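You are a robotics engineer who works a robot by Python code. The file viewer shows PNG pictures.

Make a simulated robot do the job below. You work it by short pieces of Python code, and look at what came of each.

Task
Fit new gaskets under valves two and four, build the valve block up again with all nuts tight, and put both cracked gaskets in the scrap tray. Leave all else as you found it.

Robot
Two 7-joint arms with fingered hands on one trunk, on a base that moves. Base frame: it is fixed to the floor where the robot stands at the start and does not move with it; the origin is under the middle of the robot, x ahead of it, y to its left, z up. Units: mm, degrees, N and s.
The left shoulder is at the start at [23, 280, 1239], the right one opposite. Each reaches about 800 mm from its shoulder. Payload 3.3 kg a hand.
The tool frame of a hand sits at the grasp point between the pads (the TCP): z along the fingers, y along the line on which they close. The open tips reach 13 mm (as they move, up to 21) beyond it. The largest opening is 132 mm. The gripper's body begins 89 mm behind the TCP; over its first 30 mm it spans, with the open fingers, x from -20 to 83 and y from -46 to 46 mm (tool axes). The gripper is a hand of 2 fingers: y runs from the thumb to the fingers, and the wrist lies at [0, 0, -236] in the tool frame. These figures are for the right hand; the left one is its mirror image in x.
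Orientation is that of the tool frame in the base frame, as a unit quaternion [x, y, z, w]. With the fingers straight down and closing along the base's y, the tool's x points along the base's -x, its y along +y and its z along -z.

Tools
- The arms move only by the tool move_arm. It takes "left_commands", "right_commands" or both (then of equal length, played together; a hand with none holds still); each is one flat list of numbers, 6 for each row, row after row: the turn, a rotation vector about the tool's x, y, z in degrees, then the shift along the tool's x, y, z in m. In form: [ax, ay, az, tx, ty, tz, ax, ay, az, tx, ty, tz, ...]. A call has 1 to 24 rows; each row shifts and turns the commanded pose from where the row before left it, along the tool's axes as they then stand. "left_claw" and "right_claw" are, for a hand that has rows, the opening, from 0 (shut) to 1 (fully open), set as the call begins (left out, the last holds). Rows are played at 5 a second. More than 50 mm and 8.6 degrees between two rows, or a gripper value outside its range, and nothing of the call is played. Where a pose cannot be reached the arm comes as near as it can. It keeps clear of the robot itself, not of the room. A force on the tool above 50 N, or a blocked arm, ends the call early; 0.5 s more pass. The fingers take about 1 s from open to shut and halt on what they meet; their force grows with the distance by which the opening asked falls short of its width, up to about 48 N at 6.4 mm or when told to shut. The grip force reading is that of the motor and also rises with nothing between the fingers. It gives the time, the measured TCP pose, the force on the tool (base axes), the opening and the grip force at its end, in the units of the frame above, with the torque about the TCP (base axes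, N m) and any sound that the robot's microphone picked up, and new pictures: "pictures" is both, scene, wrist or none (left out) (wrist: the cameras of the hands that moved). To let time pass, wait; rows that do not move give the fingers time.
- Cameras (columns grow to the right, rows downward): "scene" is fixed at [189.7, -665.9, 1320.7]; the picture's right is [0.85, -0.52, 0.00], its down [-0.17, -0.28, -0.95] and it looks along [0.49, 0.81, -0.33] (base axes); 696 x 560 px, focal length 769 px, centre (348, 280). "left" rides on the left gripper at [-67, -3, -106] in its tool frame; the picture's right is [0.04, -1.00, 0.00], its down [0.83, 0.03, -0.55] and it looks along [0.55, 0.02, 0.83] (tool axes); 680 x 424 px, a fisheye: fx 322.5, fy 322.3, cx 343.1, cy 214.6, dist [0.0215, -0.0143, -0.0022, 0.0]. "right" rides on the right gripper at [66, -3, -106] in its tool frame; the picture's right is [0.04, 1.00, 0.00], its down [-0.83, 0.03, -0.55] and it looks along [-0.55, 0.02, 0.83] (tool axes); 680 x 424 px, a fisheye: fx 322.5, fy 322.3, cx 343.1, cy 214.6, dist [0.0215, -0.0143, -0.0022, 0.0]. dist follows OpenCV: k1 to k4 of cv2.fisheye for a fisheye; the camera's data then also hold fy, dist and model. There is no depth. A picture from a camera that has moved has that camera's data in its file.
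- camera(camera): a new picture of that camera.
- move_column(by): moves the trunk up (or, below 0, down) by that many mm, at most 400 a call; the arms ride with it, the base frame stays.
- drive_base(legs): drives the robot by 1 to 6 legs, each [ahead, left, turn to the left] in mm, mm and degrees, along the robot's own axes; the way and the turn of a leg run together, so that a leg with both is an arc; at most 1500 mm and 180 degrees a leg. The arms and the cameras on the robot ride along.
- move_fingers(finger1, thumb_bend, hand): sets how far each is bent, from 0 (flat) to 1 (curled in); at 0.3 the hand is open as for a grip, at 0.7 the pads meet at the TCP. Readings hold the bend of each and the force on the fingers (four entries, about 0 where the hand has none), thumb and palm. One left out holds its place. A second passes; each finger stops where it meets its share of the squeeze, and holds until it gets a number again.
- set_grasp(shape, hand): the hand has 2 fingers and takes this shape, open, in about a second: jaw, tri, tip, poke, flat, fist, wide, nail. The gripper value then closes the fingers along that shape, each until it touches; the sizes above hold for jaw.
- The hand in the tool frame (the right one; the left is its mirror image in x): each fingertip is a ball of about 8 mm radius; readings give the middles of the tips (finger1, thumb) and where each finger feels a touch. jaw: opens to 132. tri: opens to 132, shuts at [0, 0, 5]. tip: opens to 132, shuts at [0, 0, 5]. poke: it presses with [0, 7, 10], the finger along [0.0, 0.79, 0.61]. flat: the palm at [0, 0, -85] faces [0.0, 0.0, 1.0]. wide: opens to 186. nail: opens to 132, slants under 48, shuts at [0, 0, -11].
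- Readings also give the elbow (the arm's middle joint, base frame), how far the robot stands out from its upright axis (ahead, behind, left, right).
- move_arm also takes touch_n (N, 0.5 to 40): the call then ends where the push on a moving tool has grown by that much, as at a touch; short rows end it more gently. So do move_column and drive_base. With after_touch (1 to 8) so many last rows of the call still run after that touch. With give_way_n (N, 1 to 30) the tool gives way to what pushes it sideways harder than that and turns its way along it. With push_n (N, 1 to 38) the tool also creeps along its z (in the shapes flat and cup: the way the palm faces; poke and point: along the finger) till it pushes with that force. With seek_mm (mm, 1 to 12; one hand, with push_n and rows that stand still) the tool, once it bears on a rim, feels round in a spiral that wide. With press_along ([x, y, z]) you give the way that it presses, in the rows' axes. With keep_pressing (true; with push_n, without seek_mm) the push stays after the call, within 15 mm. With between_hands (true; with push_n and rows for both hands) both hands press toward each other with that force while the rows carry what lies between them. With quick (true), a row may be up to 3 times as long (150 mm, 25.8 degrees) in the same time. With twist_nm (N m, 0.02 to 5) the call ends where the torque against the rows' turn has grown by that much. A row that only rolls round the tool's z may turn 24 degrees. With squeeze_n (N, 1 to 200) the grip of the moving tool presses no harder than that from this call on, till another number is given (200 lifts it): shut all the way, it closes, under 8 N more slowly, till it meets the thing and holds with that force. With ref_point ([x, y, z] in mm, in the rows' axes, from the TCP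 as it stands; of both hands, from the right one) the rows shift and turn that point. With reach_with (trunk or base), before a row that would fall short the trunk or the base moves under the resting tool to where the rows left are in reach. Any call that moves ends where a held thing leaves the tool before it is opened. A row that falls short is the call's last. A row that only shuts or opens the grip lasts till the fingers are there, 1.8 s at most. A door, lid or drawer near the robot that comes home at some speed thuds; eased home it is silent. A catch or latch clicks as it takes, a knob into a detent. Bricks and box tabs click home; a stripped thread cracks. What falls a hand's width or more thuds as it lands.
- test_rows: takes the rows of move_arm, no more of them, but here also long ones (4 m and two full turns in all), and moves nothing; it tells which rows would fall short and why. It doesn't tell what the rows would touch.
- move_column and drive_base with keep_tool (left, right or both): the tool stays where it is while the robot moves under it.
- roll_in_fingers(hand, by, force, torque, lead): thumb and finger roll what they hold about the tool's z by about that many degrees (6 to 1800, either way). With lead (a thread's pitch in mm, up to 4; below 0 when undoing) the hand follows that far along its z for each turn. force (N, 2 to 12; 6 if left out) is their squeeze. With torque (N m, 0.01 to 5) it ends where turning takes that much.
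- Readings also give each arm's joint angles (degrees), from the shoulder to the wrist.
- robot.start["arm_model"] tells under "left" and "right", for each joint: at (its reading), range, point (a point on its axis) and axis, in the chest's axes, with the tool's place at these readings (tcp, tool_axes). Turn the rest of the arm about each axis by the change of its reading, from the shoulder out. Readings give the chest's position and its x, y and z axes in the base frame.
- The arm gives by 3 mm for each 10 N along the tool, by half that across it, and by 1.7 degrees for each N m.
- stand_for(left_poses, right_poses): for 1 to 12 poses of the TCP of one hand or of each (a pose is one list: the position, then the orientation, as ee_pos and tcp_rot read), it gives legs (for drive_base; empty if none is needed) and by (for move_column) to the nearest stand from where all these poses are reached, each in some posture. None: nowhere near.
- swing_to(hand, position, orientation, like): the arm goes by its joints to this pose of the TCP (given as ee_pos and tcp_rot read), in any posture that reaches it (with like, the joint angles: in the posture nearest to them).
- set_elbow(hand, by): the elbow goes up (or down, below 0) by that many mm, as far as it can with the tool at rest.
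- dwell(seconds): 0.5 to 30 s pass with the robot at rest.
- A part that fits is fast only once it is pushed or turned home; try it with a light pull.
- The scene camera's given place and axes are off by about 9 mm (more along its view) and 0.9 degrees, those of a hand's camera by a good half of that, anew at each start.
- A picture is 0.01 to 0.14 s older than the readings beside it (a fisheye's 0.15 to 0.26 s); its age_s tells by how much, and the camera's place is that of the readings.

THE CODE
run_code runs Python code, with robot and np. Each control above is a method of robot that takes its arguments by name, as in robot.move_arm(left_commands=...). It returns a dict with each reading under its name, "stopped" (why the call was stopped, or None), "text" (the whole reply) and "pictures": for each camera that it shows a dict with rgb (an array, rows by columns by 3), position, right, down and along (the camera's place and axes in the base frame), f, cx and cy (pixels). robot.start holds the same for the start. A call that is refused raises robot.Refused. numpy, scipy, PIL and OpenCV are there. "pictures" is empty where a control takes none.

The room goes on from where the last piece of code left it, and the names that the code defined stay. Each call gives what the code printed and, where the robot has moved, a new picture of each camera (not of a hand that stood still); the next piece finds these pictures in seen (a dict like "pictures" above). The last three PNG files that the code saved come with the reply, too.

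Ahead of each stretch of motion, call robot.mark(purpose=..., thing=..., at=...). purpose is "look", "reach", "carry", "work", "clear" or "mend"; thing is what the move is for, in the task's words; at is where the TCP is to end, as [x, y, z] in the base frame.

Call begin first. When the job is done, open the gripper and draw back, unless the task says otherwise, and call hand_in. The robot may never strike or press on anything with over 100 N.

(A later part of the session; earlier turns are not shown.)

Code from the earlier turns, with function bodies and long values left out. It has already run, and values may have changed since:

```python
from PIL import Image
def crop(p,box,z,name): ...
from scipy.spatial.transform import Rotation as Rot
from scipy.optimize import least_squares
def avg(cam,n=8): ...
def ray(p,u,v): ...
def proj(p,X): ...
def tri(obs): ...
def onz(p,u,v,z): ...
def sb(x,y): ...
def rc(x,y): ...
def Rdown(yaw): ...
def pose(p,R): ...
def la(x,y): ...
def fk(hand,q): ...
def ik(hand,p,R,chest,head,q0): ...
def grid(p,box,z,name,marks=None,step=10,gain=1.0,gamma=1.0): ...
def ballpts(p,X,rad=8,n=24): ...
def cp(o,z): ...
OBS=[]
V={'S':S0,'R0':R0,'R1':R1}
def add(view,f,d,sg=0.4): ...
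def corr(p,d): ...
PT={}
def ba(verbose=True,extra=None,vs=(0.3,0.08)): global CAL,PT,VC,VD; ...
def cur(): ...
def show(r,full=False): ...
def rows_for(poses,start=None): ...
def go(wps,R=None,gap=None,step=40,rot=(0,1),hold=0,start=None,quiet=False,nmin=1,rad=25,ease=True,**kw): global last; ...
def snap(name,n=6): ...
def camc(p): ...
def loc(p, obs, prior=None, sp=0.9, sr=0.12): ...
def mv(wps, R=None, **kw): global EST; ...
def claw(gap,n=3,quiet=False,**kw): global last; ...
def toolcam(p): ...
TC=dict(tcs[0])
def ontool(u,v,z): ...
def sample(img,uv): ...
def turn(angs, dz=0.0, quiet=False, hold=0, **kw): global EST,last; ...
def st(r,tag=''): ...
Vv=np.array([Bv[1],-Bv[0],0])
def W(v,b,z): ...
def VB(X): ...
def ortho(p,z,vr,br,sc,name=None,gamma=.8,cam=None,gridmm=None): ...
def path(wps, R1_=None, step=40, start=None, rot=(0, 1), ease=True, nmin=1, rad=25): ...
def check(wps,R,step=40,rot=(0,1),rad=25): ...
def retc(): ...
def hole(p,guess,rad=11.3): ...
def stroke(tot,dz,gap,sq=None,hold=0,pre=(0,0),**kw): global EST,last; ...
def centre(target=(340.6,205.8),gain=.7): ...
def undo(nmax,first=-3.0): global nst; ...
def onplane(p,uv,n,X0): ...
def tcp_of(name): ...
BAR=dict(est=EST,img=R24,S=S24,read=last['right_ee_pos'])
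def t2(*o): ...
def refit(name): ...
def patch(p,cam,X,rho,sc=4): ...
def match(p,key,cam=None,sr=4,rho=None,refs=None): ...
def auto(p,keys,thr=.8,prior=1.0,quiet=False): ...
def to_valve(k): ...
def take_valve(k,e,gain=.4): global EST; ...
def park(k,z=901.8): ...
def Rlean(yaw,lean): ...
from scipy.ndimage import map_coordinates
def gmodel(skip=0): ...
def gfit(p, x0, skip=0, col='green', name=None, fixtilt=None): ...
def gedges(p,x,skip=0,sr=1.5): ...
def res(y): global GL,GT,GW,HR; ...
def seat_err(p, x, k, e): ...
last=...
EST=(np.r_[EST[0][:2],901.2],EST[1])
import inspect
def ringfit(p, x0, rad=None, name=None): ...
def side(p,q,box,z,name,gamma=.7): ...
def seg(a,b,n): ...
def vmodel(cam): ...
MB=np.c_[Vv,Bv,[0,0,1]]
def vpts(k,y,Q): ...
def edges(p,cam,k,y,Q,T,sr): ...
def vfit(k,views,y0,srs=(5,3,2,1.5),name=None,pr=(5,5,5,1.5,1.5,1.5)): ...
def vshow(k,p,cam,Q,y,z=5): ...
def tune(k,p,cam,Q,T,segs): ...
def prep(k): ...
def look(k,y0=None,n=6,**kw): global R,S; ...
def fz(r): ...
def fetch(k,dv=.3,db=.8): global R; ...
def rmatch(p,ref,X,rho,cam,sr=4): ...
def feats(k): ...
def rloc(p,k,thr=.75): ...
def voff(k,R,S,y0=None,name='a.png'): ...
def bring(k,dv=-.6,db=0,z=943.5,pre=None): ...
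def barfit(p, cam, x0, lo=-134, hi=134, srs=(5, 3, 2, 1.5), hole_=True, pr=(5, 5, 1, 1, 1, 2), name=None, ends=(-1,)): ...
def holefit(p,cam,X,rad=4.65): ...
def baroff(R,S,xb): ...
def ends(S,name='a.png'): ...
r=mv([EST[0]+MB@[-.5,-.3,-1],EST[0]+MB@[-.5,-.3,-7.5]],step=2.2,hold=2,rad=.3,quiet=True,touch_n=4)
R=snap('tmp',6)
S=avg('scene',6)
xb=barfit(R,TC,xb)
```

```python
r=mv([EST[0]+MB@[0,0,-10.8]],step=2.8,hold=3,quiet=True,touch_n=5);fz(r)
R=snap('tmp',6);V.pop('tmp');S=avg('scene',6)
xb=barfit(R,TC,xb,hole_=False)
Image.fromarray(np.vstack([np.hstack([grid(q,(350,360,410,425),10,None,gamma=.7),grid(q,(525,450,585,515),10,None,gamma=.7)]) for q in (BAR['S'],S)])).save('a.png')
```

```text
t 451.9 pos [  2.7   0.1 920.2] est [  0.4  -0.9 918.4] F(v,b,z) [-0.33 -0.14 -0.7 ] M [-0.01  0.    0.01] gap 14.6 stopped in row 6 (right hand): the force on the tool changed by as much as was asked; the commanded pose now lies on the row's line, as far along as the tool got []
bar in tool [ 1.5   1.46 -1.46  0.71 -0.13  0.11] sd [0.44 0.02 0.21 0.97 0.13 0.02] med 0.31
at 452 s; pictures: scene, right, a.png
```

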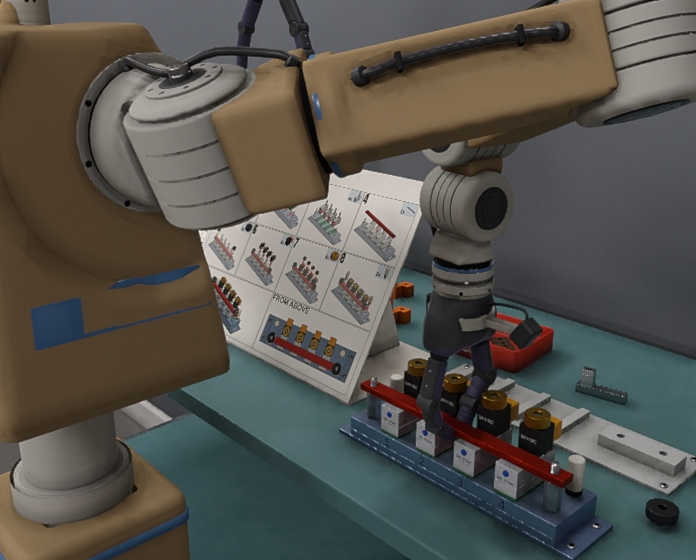

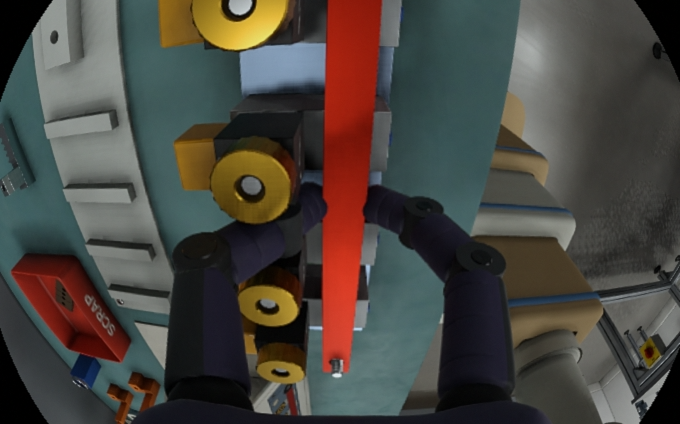

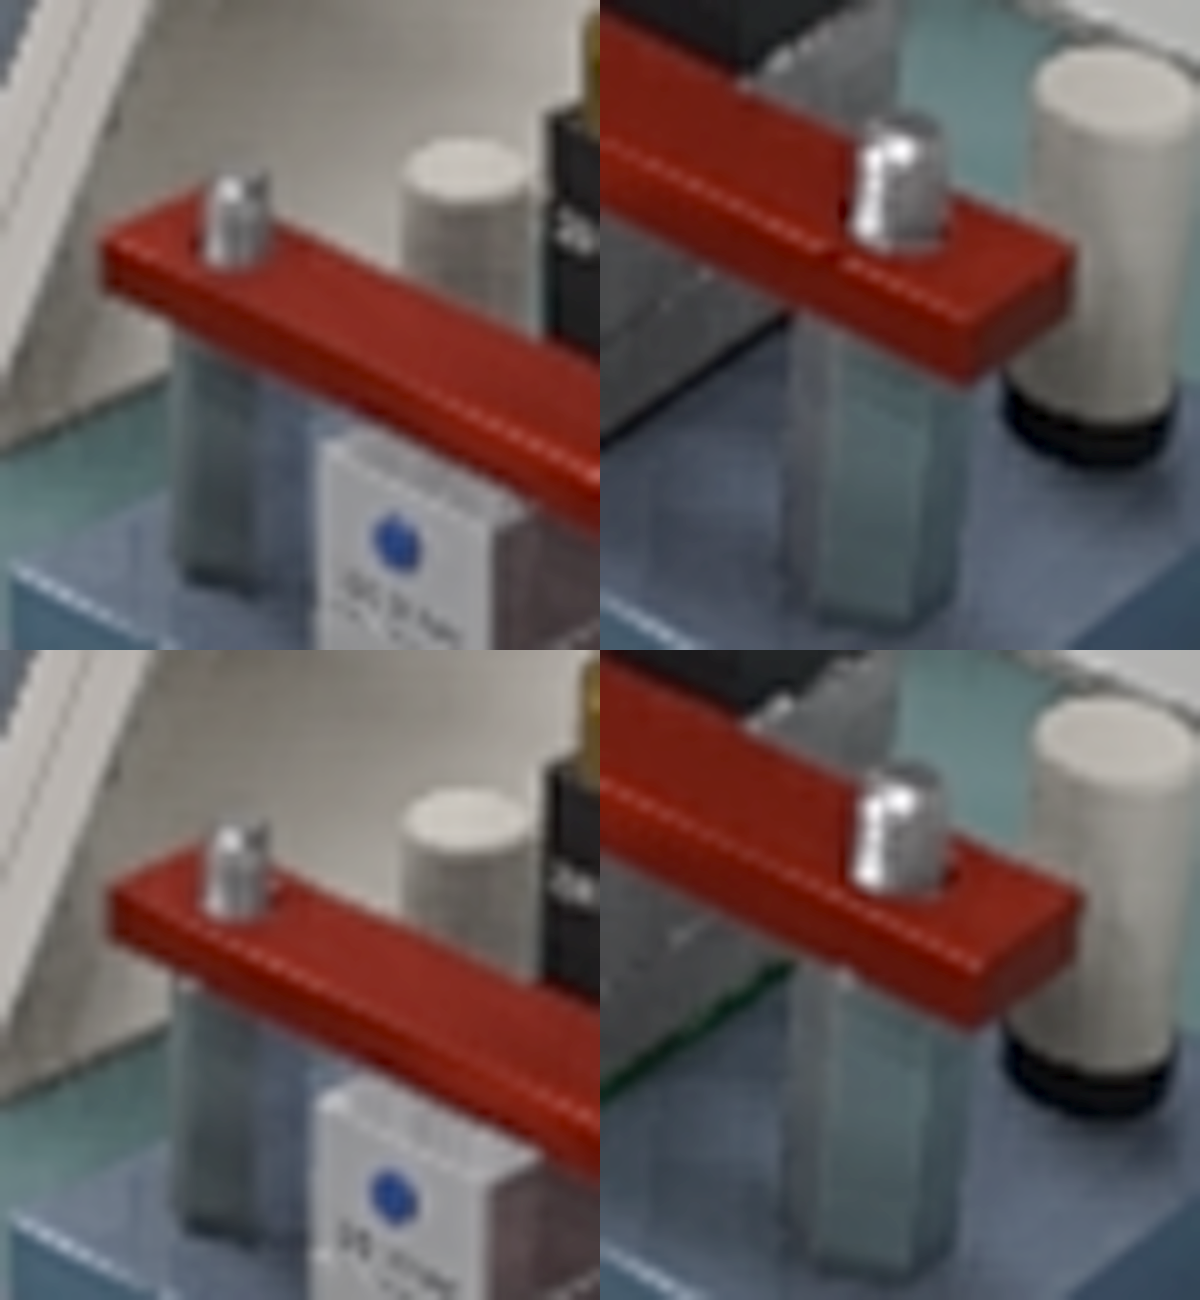

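```python
EST=(W(.6,-.7,920.0),EST[1])
for n in ('R3','R6','R17','R21'):
    p=V[n];print(n,VB(p['tcp'][0]).round(1),(p['tcp'][1]*Rot.from_quat([0,1,0,0]).inv()).as_euler('zyx',degrees=True).round(1),hole(p,(341,205)).round(1))
Image.fromarray(np.vstack([np.hstack([V[n]['rgb'] for n in ('R3','R6')]),np.hstack([V[n]['rgb'] for n in ('R17','R21')])])).save('a.png')
grid(S,(630,485,696,545),10,'b.png',gamma=.5)
print(VB(PT['nutLp']),VB(PT['nutL']),VB(PT['nutR']))
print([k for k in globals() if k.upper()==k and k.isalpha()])
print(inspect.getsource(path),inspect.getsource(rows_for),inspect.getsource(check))
```

```text
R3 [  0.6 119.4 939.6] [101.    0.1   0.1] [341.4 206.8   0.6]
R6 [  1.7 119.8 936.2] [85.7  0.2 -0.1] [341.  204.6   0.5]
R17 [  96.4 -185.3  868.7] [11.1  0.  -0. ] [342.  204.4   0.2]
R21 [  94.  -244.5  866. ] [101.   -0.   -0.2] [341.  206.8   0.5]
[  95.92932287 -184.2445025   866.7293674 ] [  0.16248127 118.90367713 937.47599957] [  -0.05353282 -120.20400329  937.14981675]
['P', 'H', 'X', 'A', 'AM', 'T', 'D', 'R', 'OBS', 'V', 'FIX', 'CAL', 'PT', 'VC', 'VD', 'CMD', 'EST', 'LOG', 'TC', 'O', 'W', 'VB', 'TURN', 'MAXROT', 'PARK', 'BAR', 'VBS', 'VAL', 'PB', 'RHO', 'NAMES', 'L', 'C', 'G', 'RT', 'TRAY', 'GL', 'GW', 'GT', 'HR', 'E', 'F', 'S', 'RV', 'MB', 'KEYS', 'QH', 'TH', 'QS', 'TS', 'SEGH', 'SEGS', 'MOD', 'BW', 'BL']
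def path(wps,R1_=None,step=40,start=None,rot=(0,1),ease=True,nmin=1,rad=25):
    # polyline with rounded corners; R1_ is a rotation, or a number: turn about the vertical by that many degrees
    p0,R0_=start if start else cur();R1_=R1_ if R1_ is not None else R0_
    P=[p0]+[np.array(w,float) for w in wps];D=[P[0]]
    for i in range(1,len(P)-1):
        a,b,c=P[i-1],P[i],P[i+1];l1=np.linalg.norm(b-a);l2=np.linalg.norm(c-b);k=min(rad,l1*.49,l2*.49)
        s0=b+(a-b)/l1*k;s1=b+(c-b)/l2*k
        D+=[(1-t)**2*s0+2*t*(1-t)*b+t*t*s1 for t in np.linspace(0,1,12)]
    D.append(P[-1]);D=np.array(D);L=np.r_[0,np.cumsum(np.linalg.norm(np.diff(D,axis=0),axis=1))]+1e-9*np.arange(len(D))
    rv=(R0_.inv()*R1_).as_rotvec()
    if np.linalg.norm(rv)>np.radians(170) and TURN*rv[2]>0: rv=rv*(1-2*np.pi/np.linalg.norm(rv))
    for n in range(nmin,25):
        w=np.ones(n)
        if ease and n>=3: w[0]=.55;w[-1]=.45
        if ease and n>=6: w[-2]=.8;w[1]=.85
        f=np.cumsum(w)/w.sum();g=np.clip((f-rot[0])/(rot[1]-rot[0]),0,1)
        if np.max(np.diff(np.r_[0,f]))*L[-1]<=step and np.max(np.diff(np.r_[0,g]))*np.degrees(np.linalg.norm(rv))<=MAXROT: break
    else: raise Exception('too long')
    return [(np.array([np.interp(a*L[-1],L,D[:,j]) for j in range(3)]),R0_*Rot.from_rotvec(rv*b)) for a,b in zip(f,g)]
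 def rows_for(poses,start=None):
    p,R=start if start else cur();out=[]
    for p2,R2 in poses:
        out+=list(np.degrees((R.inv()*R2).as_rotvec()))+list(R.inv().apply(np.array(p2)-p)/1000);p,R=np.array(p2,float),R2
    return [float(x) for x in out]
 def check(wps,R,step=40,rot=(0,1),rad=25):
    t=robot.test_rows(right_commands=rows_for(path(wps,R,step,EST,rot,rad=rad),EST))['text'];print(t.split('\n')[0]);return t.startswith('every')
at 452 s; pictures: a.png, b.png
```

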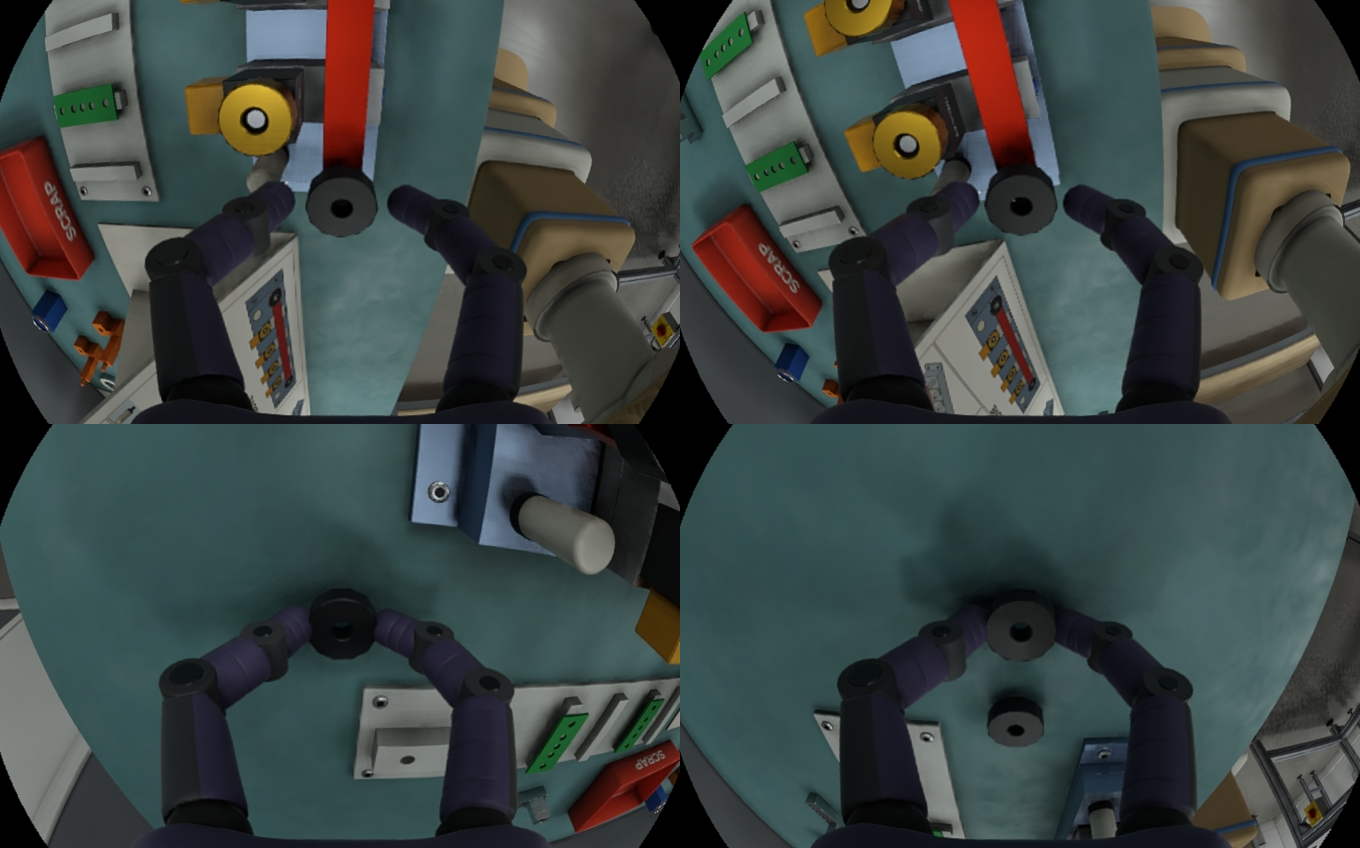

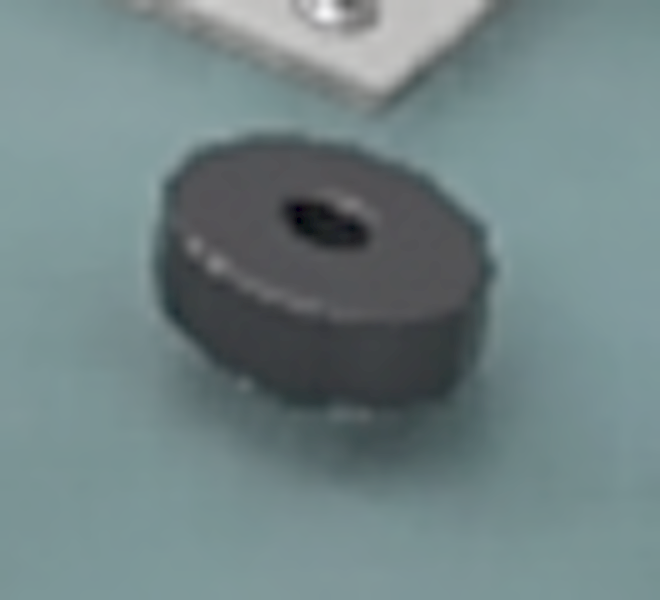

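```python
robot.mark(purpose="clear",thing="red clamp bar",at=list(map(float,np.r_[EST[0][:2],975])))
claw(28,n=1,quiet=True);p=EST[0].copy()
g=W(95.3,-184.2,886)
robot.mark(purpose="reach",thing="left clamp nut",at=list(map(float,W(95.9,-184.2,866))))
r=mv([np.r_[p[:2],986],np.r_[g[:2],986],g],step=42,hold=2,rad=18,quiet=True);fz(r)
R=snap('tmp',6);V.pop('tmp');S=avg('scene',6)
def nutfit(p,x0,name=None,free=False):
    # top face of a black nut in the tool frame, from the far half of its outline and its bore
    im=p['rgb'].astype(np.float32);x=np.array(x0,float)
    t=np.radians(np.arange(0,360,5.));D=np.c_[np.cos(t),np.sin(t),0*t];so=D[:,0]<-.3
    rr=np.array(NR,float)
    pts=lambda x,rr:np.r_[x+D[so]*rr[0],x+D*rr[1]];N=np.r_[D[so],D]
    for sr in(6,3,2,1.5):
        P=pts(x,rr);uv=proj(TC,P);n=proj(TC,P+.1*N)-uv;n/=np.linalg.norm(n,axis=1)[:,None]
        s=np.arange(-sr,sr+.01,.1);Q=uv[:,None]+n[:,None]*s[None,:,None]
        G=np.stack([map_coordinates(im[...,c],[Q[...,1],Q[...,0]],order=3) for c in range(3)],-1);dG=np.gradient(G,axis=1)
        d=np.linalg.norm(dG,axis=2);d[so.sum():]=dG[so.sum():].mean(-1);k=d.argmax(1);E=uv+n*s[k][:,None];w=d.max(1)>.15
        if free:
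            o=least_squares(lambda y:((proj(TC,pts(np.r_[y[:2],x[2]],y[2:]))-E)*n).sum(1)[w]/.3,np.r_[x[:2],rr],loss='cauchy',f_scale=2);x[:2]=o.x[:2];rr=o.x[2:]
        else:
            o=least_squares(lambda y:np.r_[((proj(TC,pts(y,rr))-E)*n).sum(1)[w]/.3,(y[2]-x0[2])/.5],x,loss='cauchy',f_scale=2);x=o.x
    if name:
        c=proj(TC,x).astype(int);grid(p,(c[0]-50,c[1]-50,c[0]+50,c[1]+50),7,name,[proj(TC,pts(x,rr))],gamma=.5)
    print('nut in tool',x.round(2),rr.round(2),np.median(np.abs(o.fun)).round(2));return x
NR=[13.8,4.3]
for n,z in(('R3',2.1),('R6',-1.3),('R21',-.7)): nutfit(V[n],[0,0,z],free=True)
xn=nutfit(R,[0,0,19.3],free=True,name='a.png')
```

```text
t 455.5 pos [  96.  -184.4  884.5] est [  95.3 -184.2  886. ] F(v,b,z) [ 0.87  0.18 -0.06] M [0. 0. 0.] gap 28.5 None []
nut in tool [-2.03  0.58  2.1 ] [15.17  4.79] 0.68
nut in tool [ 1.17  0.25 -1.3 ] [14.87  4.6 ] 0.99
nut in tool [-0.09  0.16 -0.7 ] [15.27  4.79] 0.98
nut in tool [-1.41 -0.92 19.3 ] [15.03  4.78] 0.63
at 456 s; pictures: scene, right, a.png
```

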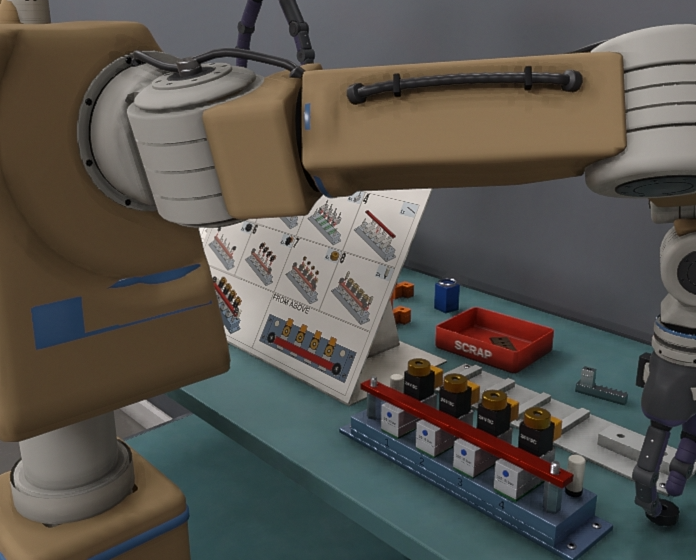

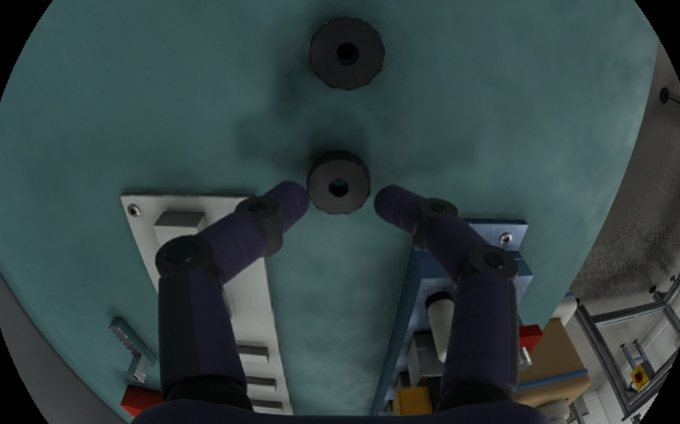

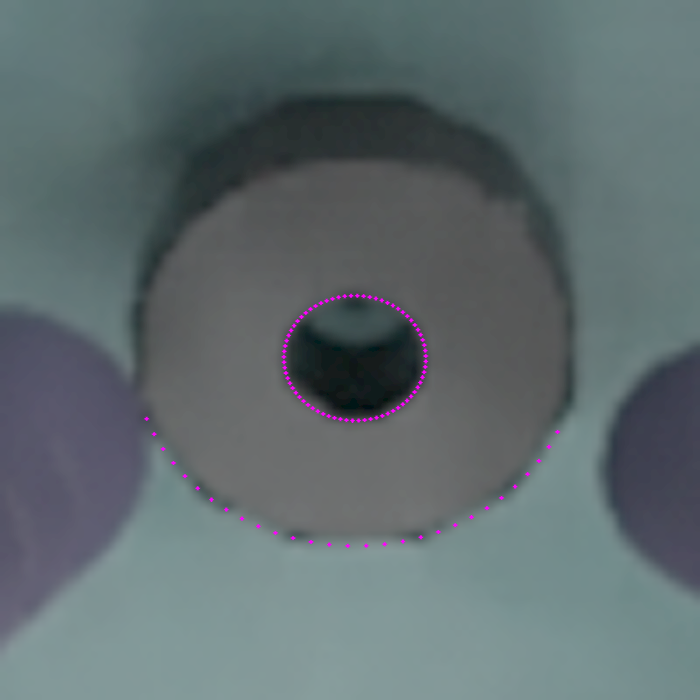

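```python
NR=[15.05,4.75]
r=mv([W(95.8,-183.9,866.8)],gap=40,step=7,hold=2,quiet=True);fz(r)
R=snap('tmp',6);V.pop('tmp')
xn=nutfit(R,[0,0,-.3],free=True,name='a.png');print(hole(R,(341,205)))
```

```text
t 456.8 pos [  96.6 -184.   866.6] est [  95.8 -183.9  866.8] F(v,b,z) [ 0.03  0.05 -0.14] M [-0.01  0.02 -0.05] gap 40.1 None []
nut in tool [ 0.67  0.09 -0.3 ] [15.04  4.78] 0.98
[340.8        204.8          0.47162655]
at 457 s; pictures: scene, right, a.png
```

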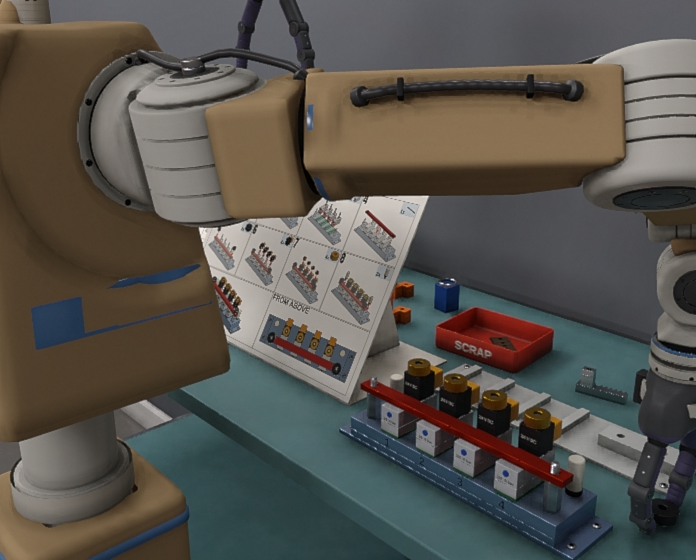

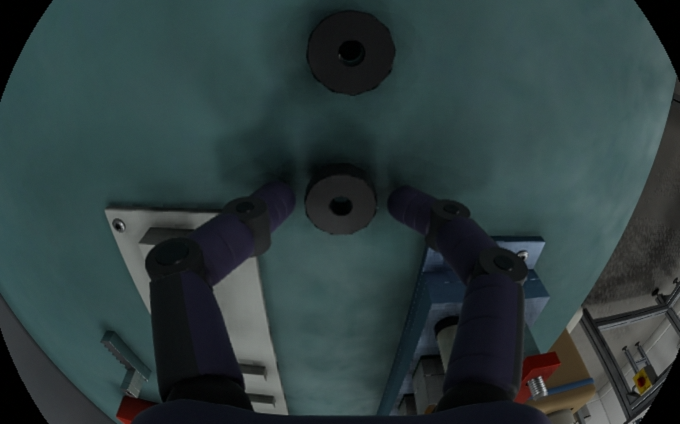

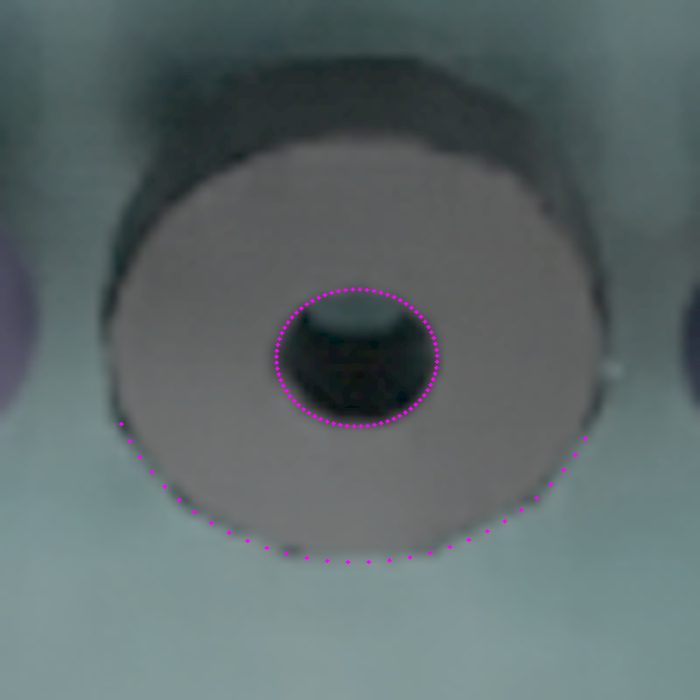

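```python
r=claw(0,n=3,squeeze_n=15,quiet=True);fz(r);print(r['right_touch'])
R=snap('tmp',4);V.pop('tmp');xn=nutfit(R,[0,0,-.3],free=True)
assert 22<r['right_finger_gap']<30
robot.mark(purpose="carry",thing="left clamp nut",at=list(map(float,W(.2,119.2,942))))
p=EST[0].copy();g=W(.2,119.0,952.5);RL=Rot.from_euler('z',90,degrees=True)*EST[1]
wp=[np.r_[p[:2],988],np.r_[g[:2],988],g]
if check(wp,RL,step=40,rot=(.12,.9),rad=22):
    r=mv(wp,R=RL,step=40,rot=(.12,.9),hold=3,rad=22,quiet=True);fz(r)
    R=snap('tmp',8);V.pop('tmp');S=avg('scene',8)
    xn=nutfit(R,[0,0,-.3],free=True,name='a.png')
    grid(S,(345,340,405,410),12,'b.png',[proj(VC['S'],np.array([PT['studL']+[0,0,z] for z in (-16,0,6,22)]))],gamma=.6)
```

```text
t 458.4 pos [  96.5 -184.   866.6] est [  95.8 -183.9  866.8] F(v,b,z) [ 0.05 -0.01 -0.06] M [-0.01  0.01  0.02] gap 25.1 None []
[[-0.5, 15.1, 4.3], [-0.2, -13.7, 3.9]]
nut in tool [-0.05  1.26 -0.3 ] [15.33  4.83] 0.74
every row is in reach
t 462.3 pos [  0.3 121.6 950.7] est [  0.2 119.  952.5] F(v,b,z) [ 0.02 -0.06 -0.47] M [0.01 0.01 0.02] gap 25.0 None []
nut in tool [-0.04  1.11 -0.3 ] [15.01  4.77] 0.71
at 462 s; pictures: scene, right, a.png, b.png
```

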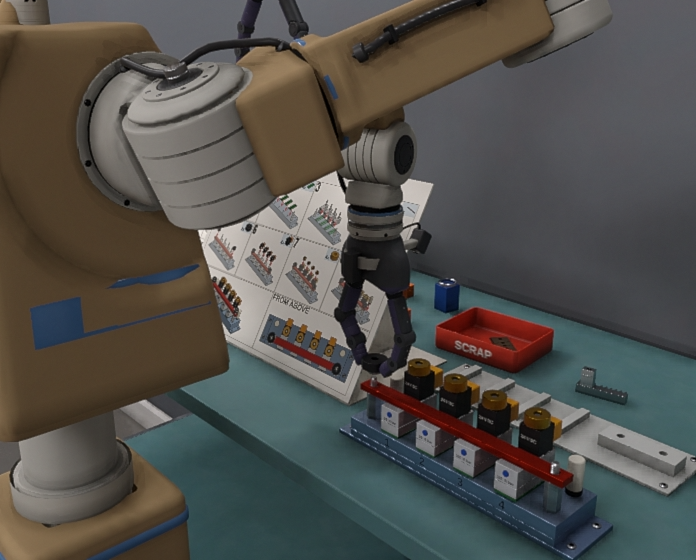

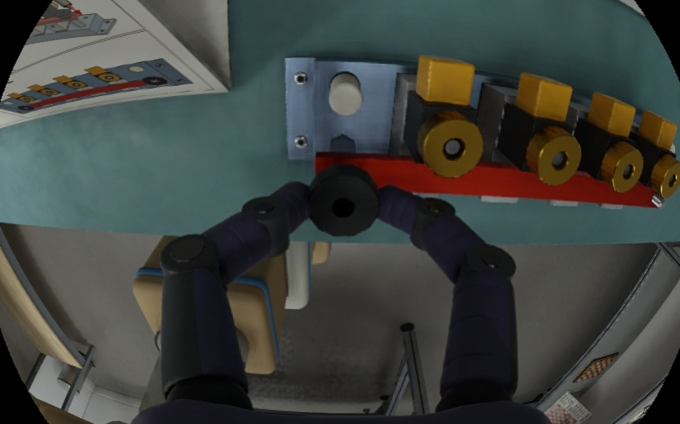

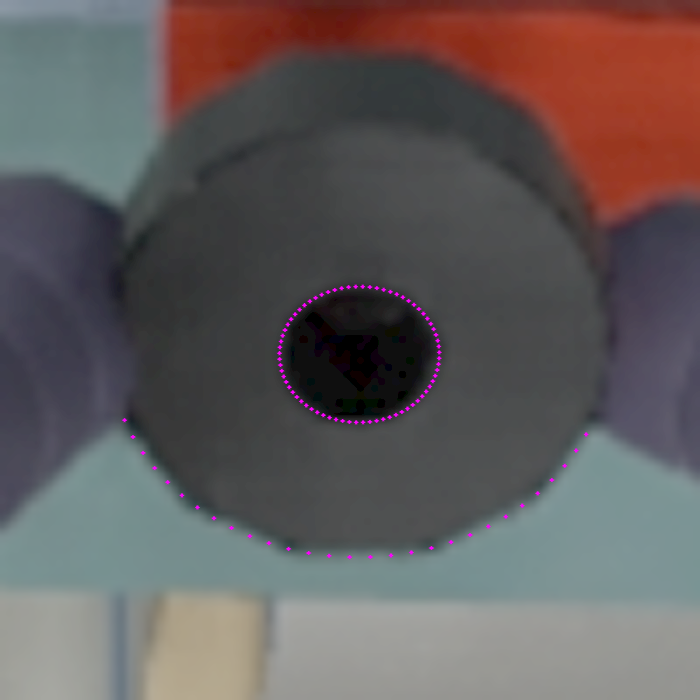

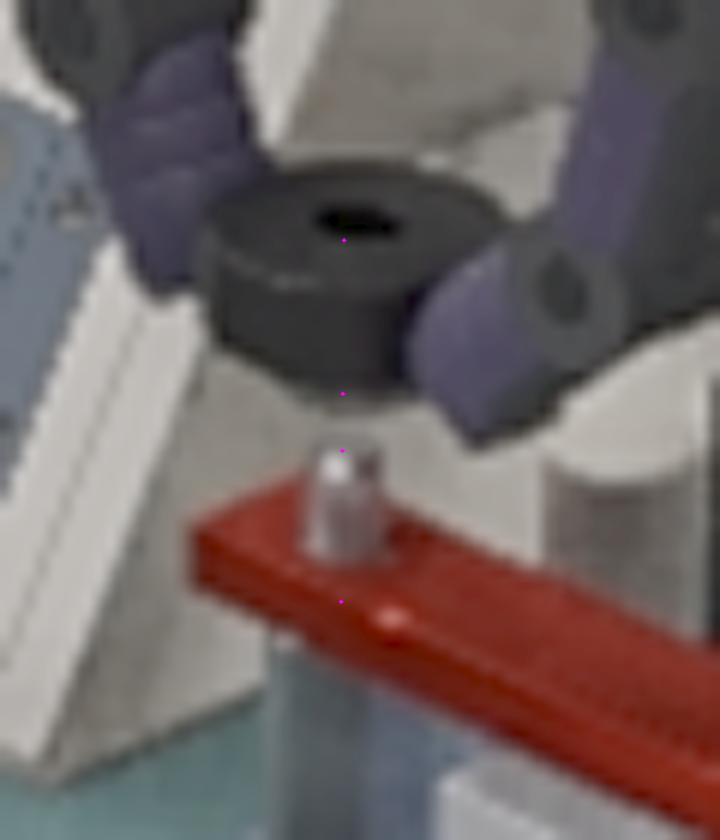

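```python
def darkfit(p,cam,X,rad=4.7):
    im=p['rgb'].astype(np.float32);g=im.mean(-1);t=np.radians(np.arange(0,360,12.));D=np.c_[np.cos(t),np.sin(t),0*t]
    uv0=proj(cam,X);ring=lambda r:proj(cam,X+D*r)-uv0
    a,b=ring(rad+1.2),ring(rad-1.4)
    def sc(c): return np.mean(np.minimum(map_coordinates(g,[(c+a)[:,1],(c+a)[:,0]],order=3),40)-map_coordinates(g,[(c+b)[:,1],(c+b)[:,0]],order=3))
    c=uv0.copy()
    for stp,n in((.6,7),(.1,6)):
        cs=[c+[i*stp,j*stp] for i in range(-n,n+1) for j in range(-n,n+1)];s=[sc(x) for x in cs];c=cs[int(np.argmax(s))]
    return c,max(s)
def nutoff(R,S,xn,key,keys,name='b.png'):
    e=auto(R,keys,thr=.78,prior=None)
    cam=R['cam'];Bc=np.c_[cam['right'],cam['down'],cam['along']];Bt=np.c_[TC['right'],TC['down'],TC['along']]
    H=cam['position']+Bc@Bt.T@(xn-TC['position']);c,q=darkfit(S,VC['S'],H)
    d1=H-cam['position'];d1/=np.linalg.norm(d1);d2=ray(VC['S'],*c);d2=d2/np.linalg.norm(d2)
    t=np.linalg.lstsq(np.c_[d1,-d2],VC['S']['position']-cam['position'],rcond=None)[0];X1=cam['position']+t[0]*d1;X2=VC['S']['position']+t[1]*d2
    print('nut top minus stud tip: hand',(VB(H)-VB(PT[key])).round(2),'rays',(VB(X1)-VB(PT[key])).round(2),(VB(X2)-VB(PT[key])).round(2),'scene px',c.round(1),round(q,1))
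    u=proj(VC['S'],PT[key]).astype(int)
    grid(S,(u[0]-30,u[1]-38,u[0]+30,u[1]+27),12,name,[proj(VC['S'],np.array([PT[key]+[0,0,z] for z in (-16,0,6,H[2]-PT[key][2])])),c],gamma=.55)
    return VB((X1*2+X2)/3)-VB(PT[key])
KL=['scrL1','scrL2','silL','studR','b1','b2','b3']
o=nutoff(R,S,xn,'studL',KL)
print([(n,VB(PT[n]).round(1)) for n in('scrL1','scrL2','scrR1','scrR2','nutL','studL','nutR','studR')])
```

```text
scrL1 [301.7 142. ] 0.58 [-0.7  0.1] R1
   scrL2 [299.2  81. ] 0.61 [-0.6  0.6] R2
   silL [346.   98.6] 0.61 [0.7 0. ] R2
   b1 [452.5 147.2] 0.62 [0.2 0.7] R2
   b2 [557.9 159.1] 0.53 [0.8 0.8] R1
   b3 [626.3 170.6] 0.49 [0.2 1.8] R1
offset from reading [0. 0. 0. 0. 0. 0.] res []
fit [  0.3 121.6 950.7] est [  0.2 119.  952.5]
nut top minus stud tip: hand [ 0.14 -0.87 21.5 ] rays [ 1.41 -0.82 23.55] [ 1.22 -0.56 23.65] scene px [374.3 358. ] 15.6
[('scrL1', array([ -5.5, 146.6, 856.2])), ('scrL2', array([ 37.6, 146.9, 859.9])), ('scrR1', array([  -5.6, -148.1,  858. ])), ('scrR2', array([  38.2, -148.3,  857.8])), ('nutL', array([  0.2, 118.9, 937.5])), ('studL', array([  0.5, 119.6, 930.1])), ('nutR', array([  -0.1, -120.2,  937.1])), ('studR', array([   0. , -120.2,  929.5]))]
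at 462 s; pictures: b.png
```

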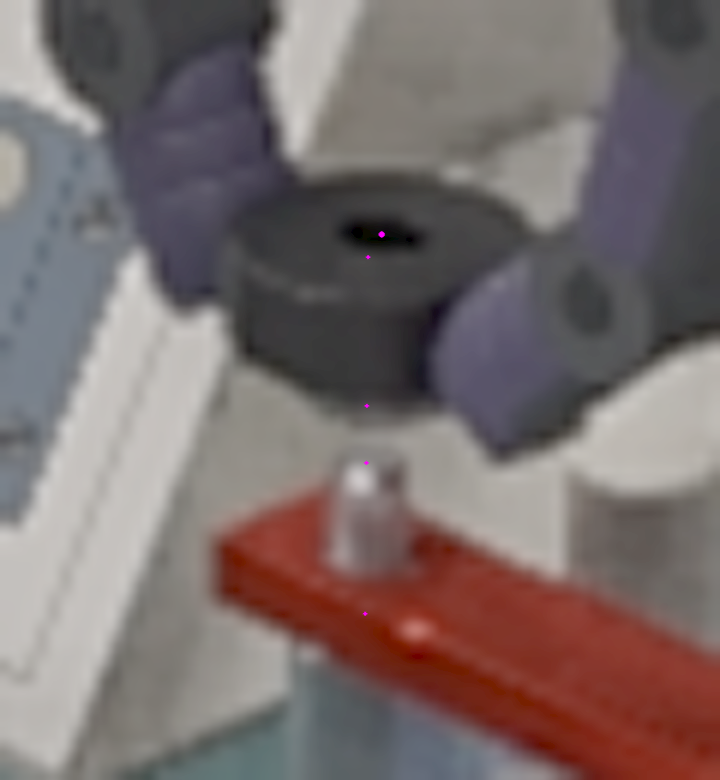

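```python
print([(n,int((p['tcp'][1]*Rot.from_quat([0,1,0,0]).inv()).as_euler('zyx',degrees=True)[0])) for n,p in V.items() if 'tcp' in p])
cam=camc(R)
pts=[proj(cam,PT[k]) for k in KL]
print(np.round(pts,1))
grid(R,(275,45,395,185),8,'a.png',pts,gamma=.6)
grid(R,(400,110,680,225),5,'b.png',pts,gamma=.6)
```

```text
[('R0', 0), ('R1', 10), ('R2', 101), ('R3', 101), ('R4', 167), ('R5', 79), ('R6', 85), ('R17', 11), ('R18', 11), ('R21', 101), ('R22', 101), ('R27', 101), ('R32', 100), ('R34', 100), ('R35', 100), ('R37', 10)]
[[301.8 141. ]
 [300.1  80. ]
 [346.  100. ]
 [661.8 204.8]
 [454.  147.8]
 [558.7 160.8]
 [628.1 171.3]]
at 462 s; pictures: a.png, b.png
```

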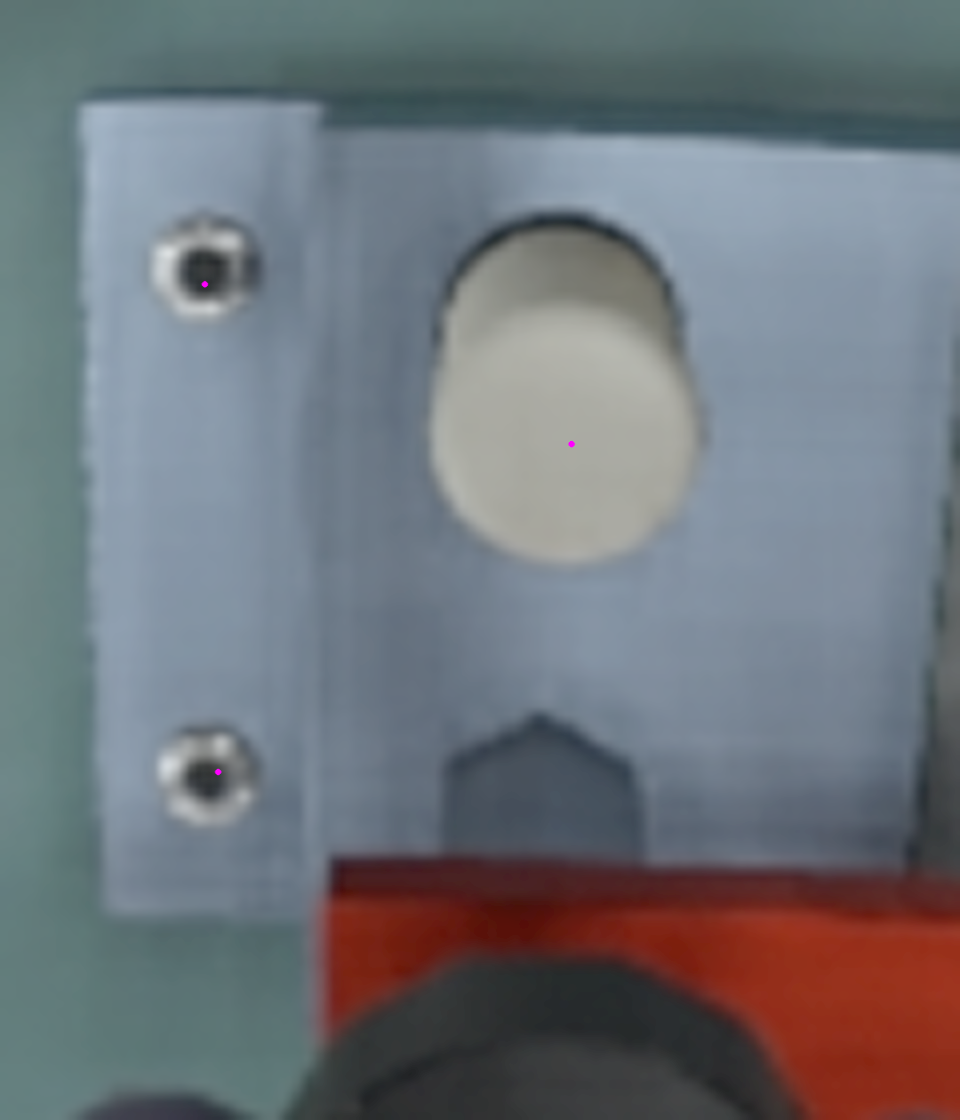

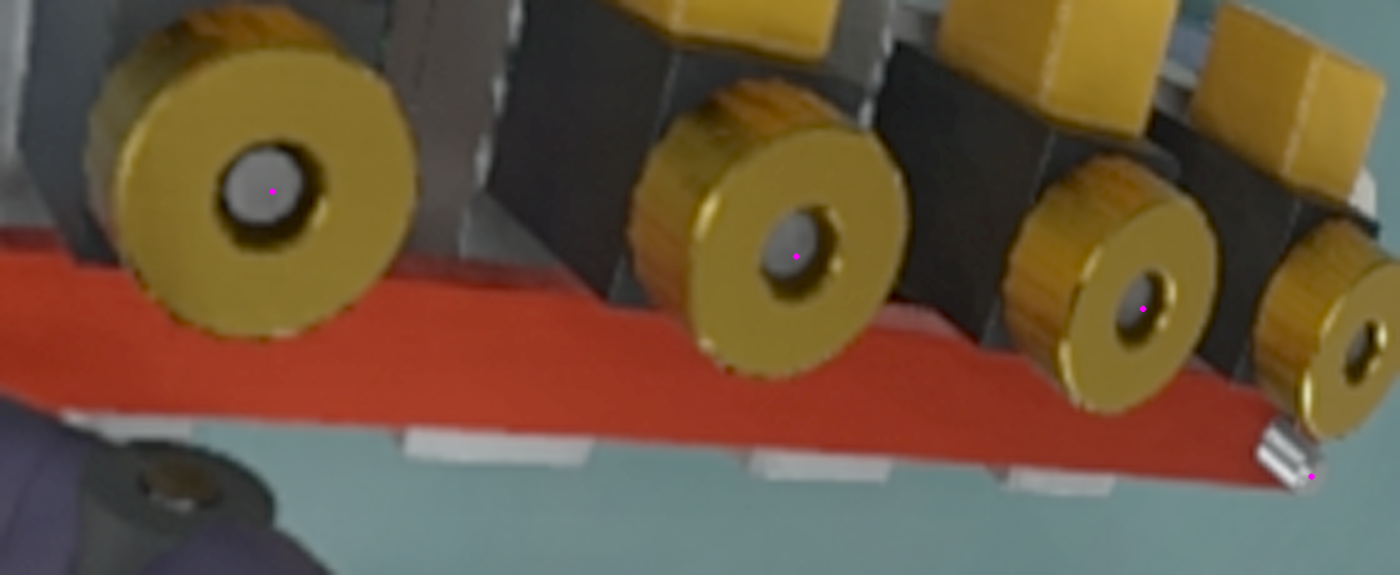

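```python
ob=[('scrL1',np.array([300.6,141.6]),1.),('scrL2',np.array([300.1,78.3]),1.),('silL',np.array([345.1,98.7]),.5),('b1',np.array([453.6,148.0]),.9),('b2',np.array([558.9,159.8]),.8),('b3',np.array([627.6,171.0]),.8),('studR',np.array([661.3,204.3]),.7)]
e=loc(R,ob);print(VB(e));REFL=R
print('hex vertex',VB(onz(R['cam'],342.1,133.5,880)),'sil',VB(onz(R['cam'],345.1,98.7,918.3)))
def nutoff(R,S,xn,key,name='b.png'):
    cam=R['cam'];Bc=np.c_[cam['right'],cam['down'],cam['along']];Bt=np.c_[TC['right'],TC['down'],TC['along']]
    H=cam['position']+Bc@Bt.T@(xn-TC['position']);c,q=darkfit(S,VC['S'],H+[0,0,1])
    d1=H-cam['position'];d1/=np.linalg.norm(d1);d2=ray(VC['S'],*c);d2=d2/np.linalg.norm(d2)
    t=np.linalg.lstsq(np.c_[d1,-d2],VC['S']['position']-cam['position'],rcond=None)[0];X1=cam['position']+t[0]*d1;X2=VC['S']['position']+t[1]*d2
    print('nut top minus stud tip: hand',(VB(H)-VB(PT[key])).round(2),'rays',(VB(X1)-VB(PT[key])).round(2),(VB(X2)-VB(PT[key])).round(2),'scene px',c.round(1),round(q,1))
    u=proj(VC['S'],PT[key]).astype(int)
    grid(S,(u[0]-30,u[1]-38,u[0]+30,u[1]+27),12,name,[proj(VC['S'],np.array([PT[key]+[0,0,z] for z in (-16,0,6,H[2]-PT[key][2])])),c],gamma=.55)
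    return VB((X1*2+X2)/3)-VB(PT[key])
o=nutoff(R,S,xn,'studL',None)
```

```text
offset from reading [-0.32 -0.26 -0.17 -0.04  0.07 -0.02] res [ 0.5 -1.2 -0.7  1.   0.3  0.8 -0.2 -1.2 -0.5  0.3  0.5 -0.4  0.5  0.2]
[ -0.01141388 121.36717096 950.53272923]
hex vertex [  8.27086206 118.94118732 880.        ] sil [ 38.36888542 118.71006102 918.3       ]
nut top minus stud tip: hand [-0.28 -1.22 21.38] rays [ 1.17 -1.16 23.73] [ 0.98 -0.89 23.84] scene px [374.4 358. ] 15.6
at 462 s; pictures: none, as the robot has not moved
```

```python
e0=EST[0].copy()
r=mv([EST[0]+MB@[-.8,.4,-3.5],EST[0]+MB@[-.8,.4,-14.5]],step=2.5,hold=2,rad=.5,quiet=True,touch_n=4);fz(r)
def reloc(p,ref,F,thr=.8):
    cam=camc(p);ob=[]
    for k,rho in F:
        b=rmatch(p,ref,PT[k],rho,cam)
        if b is not None:
            print('  ',k,round(b[1],2),b[2].round(1),end=';')
            if b[1]>thr: ob.append((k,b[0],.5))
    print();return loc(p,ob,sp=1.5)
FL=[('scrL1',5),('scrL2',5),('silL',9),('b1',7),('b2',7),('b3',7)]
R=snap('tmp',8);V.pop('tmp');S=avg('scene',8)
xn=nutfit(R,[0,0,-.3],free=True,name='a.png');reloc(R,REFL,FL);o=nutoff(R,S,xn,'studL')
```

```text
t 464.5 pos [  0.1 120.2 940.3] est [ -0.6 119.4 938. ] F(v,b,z) [-2.25 -0.58  2.1 ] M [-0.02  0.04  0.03] gap 25.0 stopped in row 9 (right hand): the force on the tool changed by as much as was asked; the commanded pose now lies on the row's line, as far along as the tool got []
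nut in tool [-0.61  1.37 -0.3 ] [15.07  4.85] 0.96
   scrL1 0.93 [0.5 0.7];   scrL2 0.93 [0.6 0.8];   silL 0.98 [0.7 0.8];   b1 0.98 [0.6 0.7];   b2 0.95 [0.5 0.6];   b3 0.98 [0.7 0.7];
offset from reading [-0.49 -0.83 -0.14 -0.    0.01  0.01] res [-0.1 -0.2 -0.   0.   0.2  0.2 -0.1  0.1 -0.  -0.4  0.1  0.3]
nut top minus stud tip: hand [-1.96 -1.32 10.17] rays [-0.21 -1.24 12.98] [-0.32 -1.08 13.04] scene px [373.6 367.1] 17.1
at 465 s; pictures: scene, right, a.png, b.png
```

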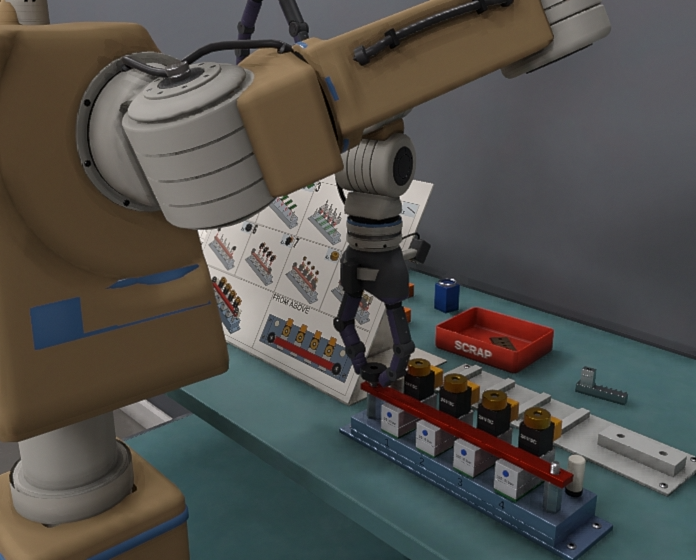

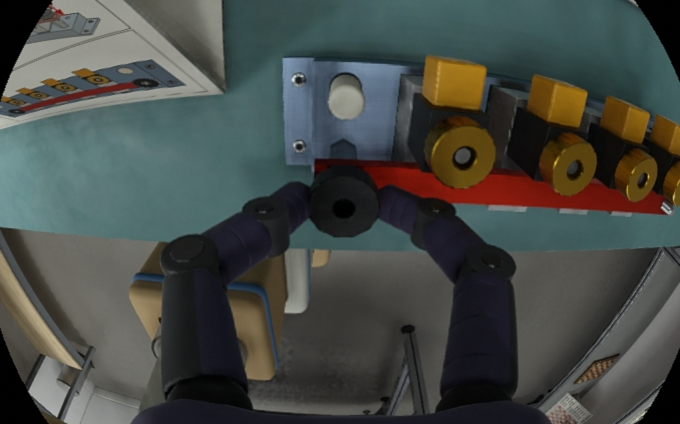

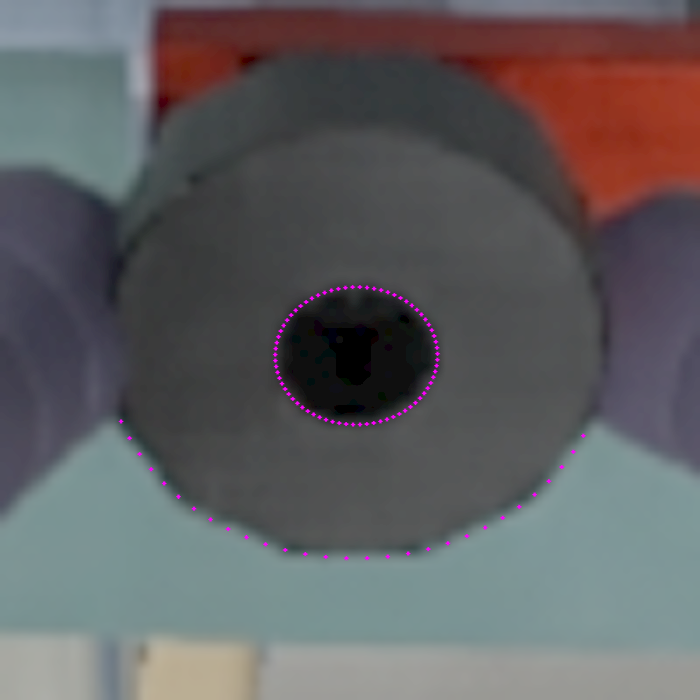

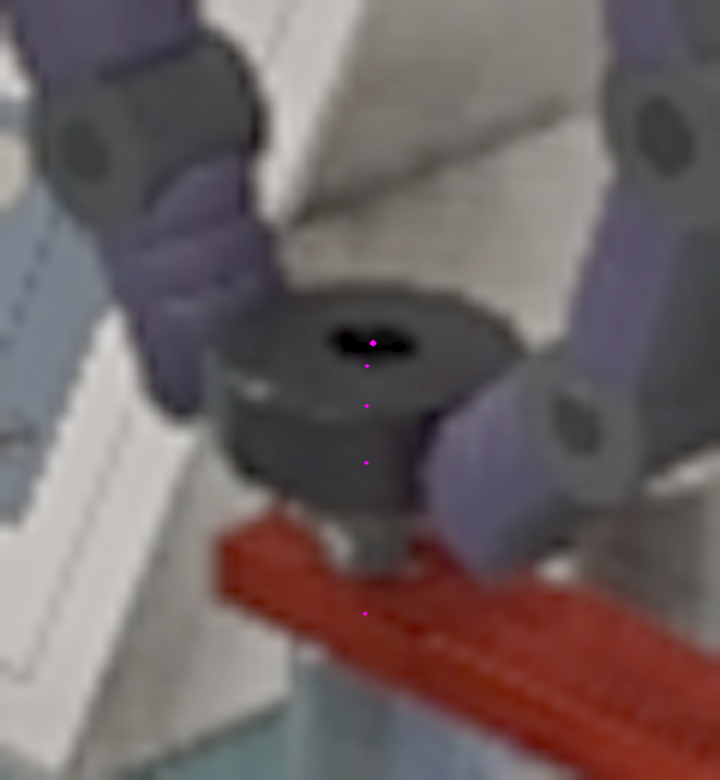

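```python
EST=(W(-.6,119.4,941.5),EST[1])
def screw(tot,dz=0.,gap=None,c=(0,0),pre=(0,0),hold=0,first=True,per=22.,**kw):
    # turn about the point c of the tool frame (anticlockwise from above for tot>0), rising by dz
    global last,EST
    n=int(np.ceil(abs(tot)/per));w=np.ones(n)
    if n>2: w[0]=w[-1]=.9
    w/=w.sum();R0=EST[1];p0=EST[0]+R0.apply([pre[0],pre[1],0]);C=p0+R0.apply([c[0],c[1],0])
    poses=[(p0,R0)] if first else []
    for f in np.cumsum(w):
        Rf=Rot.from_euler('z',tot*f,degrees=True)*R0;poses.append((C-Rf.apply([c[0],c[1],0])+[0,0,dz*f],Rf))
    if gap is not None: kw['right_claw']=gap/132
    last=robot.move_arm(right_commands=rows_for(poses,EST)+[0.]*6*hold,**kw);EST=poses[-1]
    return last
def yaw(R): return (R*Rot.from_quat([0,1,0,0]).inv()).as_euler('zyx',degrees=True)[0]%360
def rep(r,tag=''):
    f=np.array(r.get('right_mean force',r['right_contact_force']));Rr=Rot.from_quat(r['right_tcp_rot'])
    print(tag,'t',r['t'],'pos',VB(np.array(r['right_ee_pos'])).round(1),'est',VB(EST[0]).round(1),'yaw %.1f/%.1f'%(yaw(Rr),yaw(EST[1])),'F',(f@MB).round(1),'Mz',r['right_moment'][2],'gap',r['right_finger_gap'],r['stopped'],[l for l in r['text'].split('\n') if not l.startswith(('left_','right_','t:','trunk','robot x','stands','chest','right joints'))])
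robot.mark(purpose="work",thing="left clamp nut",at=list(map(float,W(.2,119,937))))
r=screw(-105,c=(0,1.2),pre=(-.5,.1),hold=2,push_n=3,twist_nm=.1);rep(r)
R=snap('tmp',6);V.pop('tmp');S=avg('scene',8)
xn=nutfit(R,[0,0,-.3],free=True,name='a.png');print(darkfit(S,VC['S'],W(.2,119,943)))
grid(S,(343,339,403,404),12,'b.png',gamma=.55)
```

```text
t 466.4 pos [  1.1 119.  939.5] est [  0.1 117.8 941.5] yaw 85.4/86.0 F [2.4 3.1 1.7] Mz 0.0 gap 25.0 None []
nut in tool [-0.81  1.26 -0.3 ] [15.1   4.68] 0.71
(array([373.08363109, 367.58397775]), np.float32(21.115564))
at 466 s; pictures: scene, right, a.png, b.png
```

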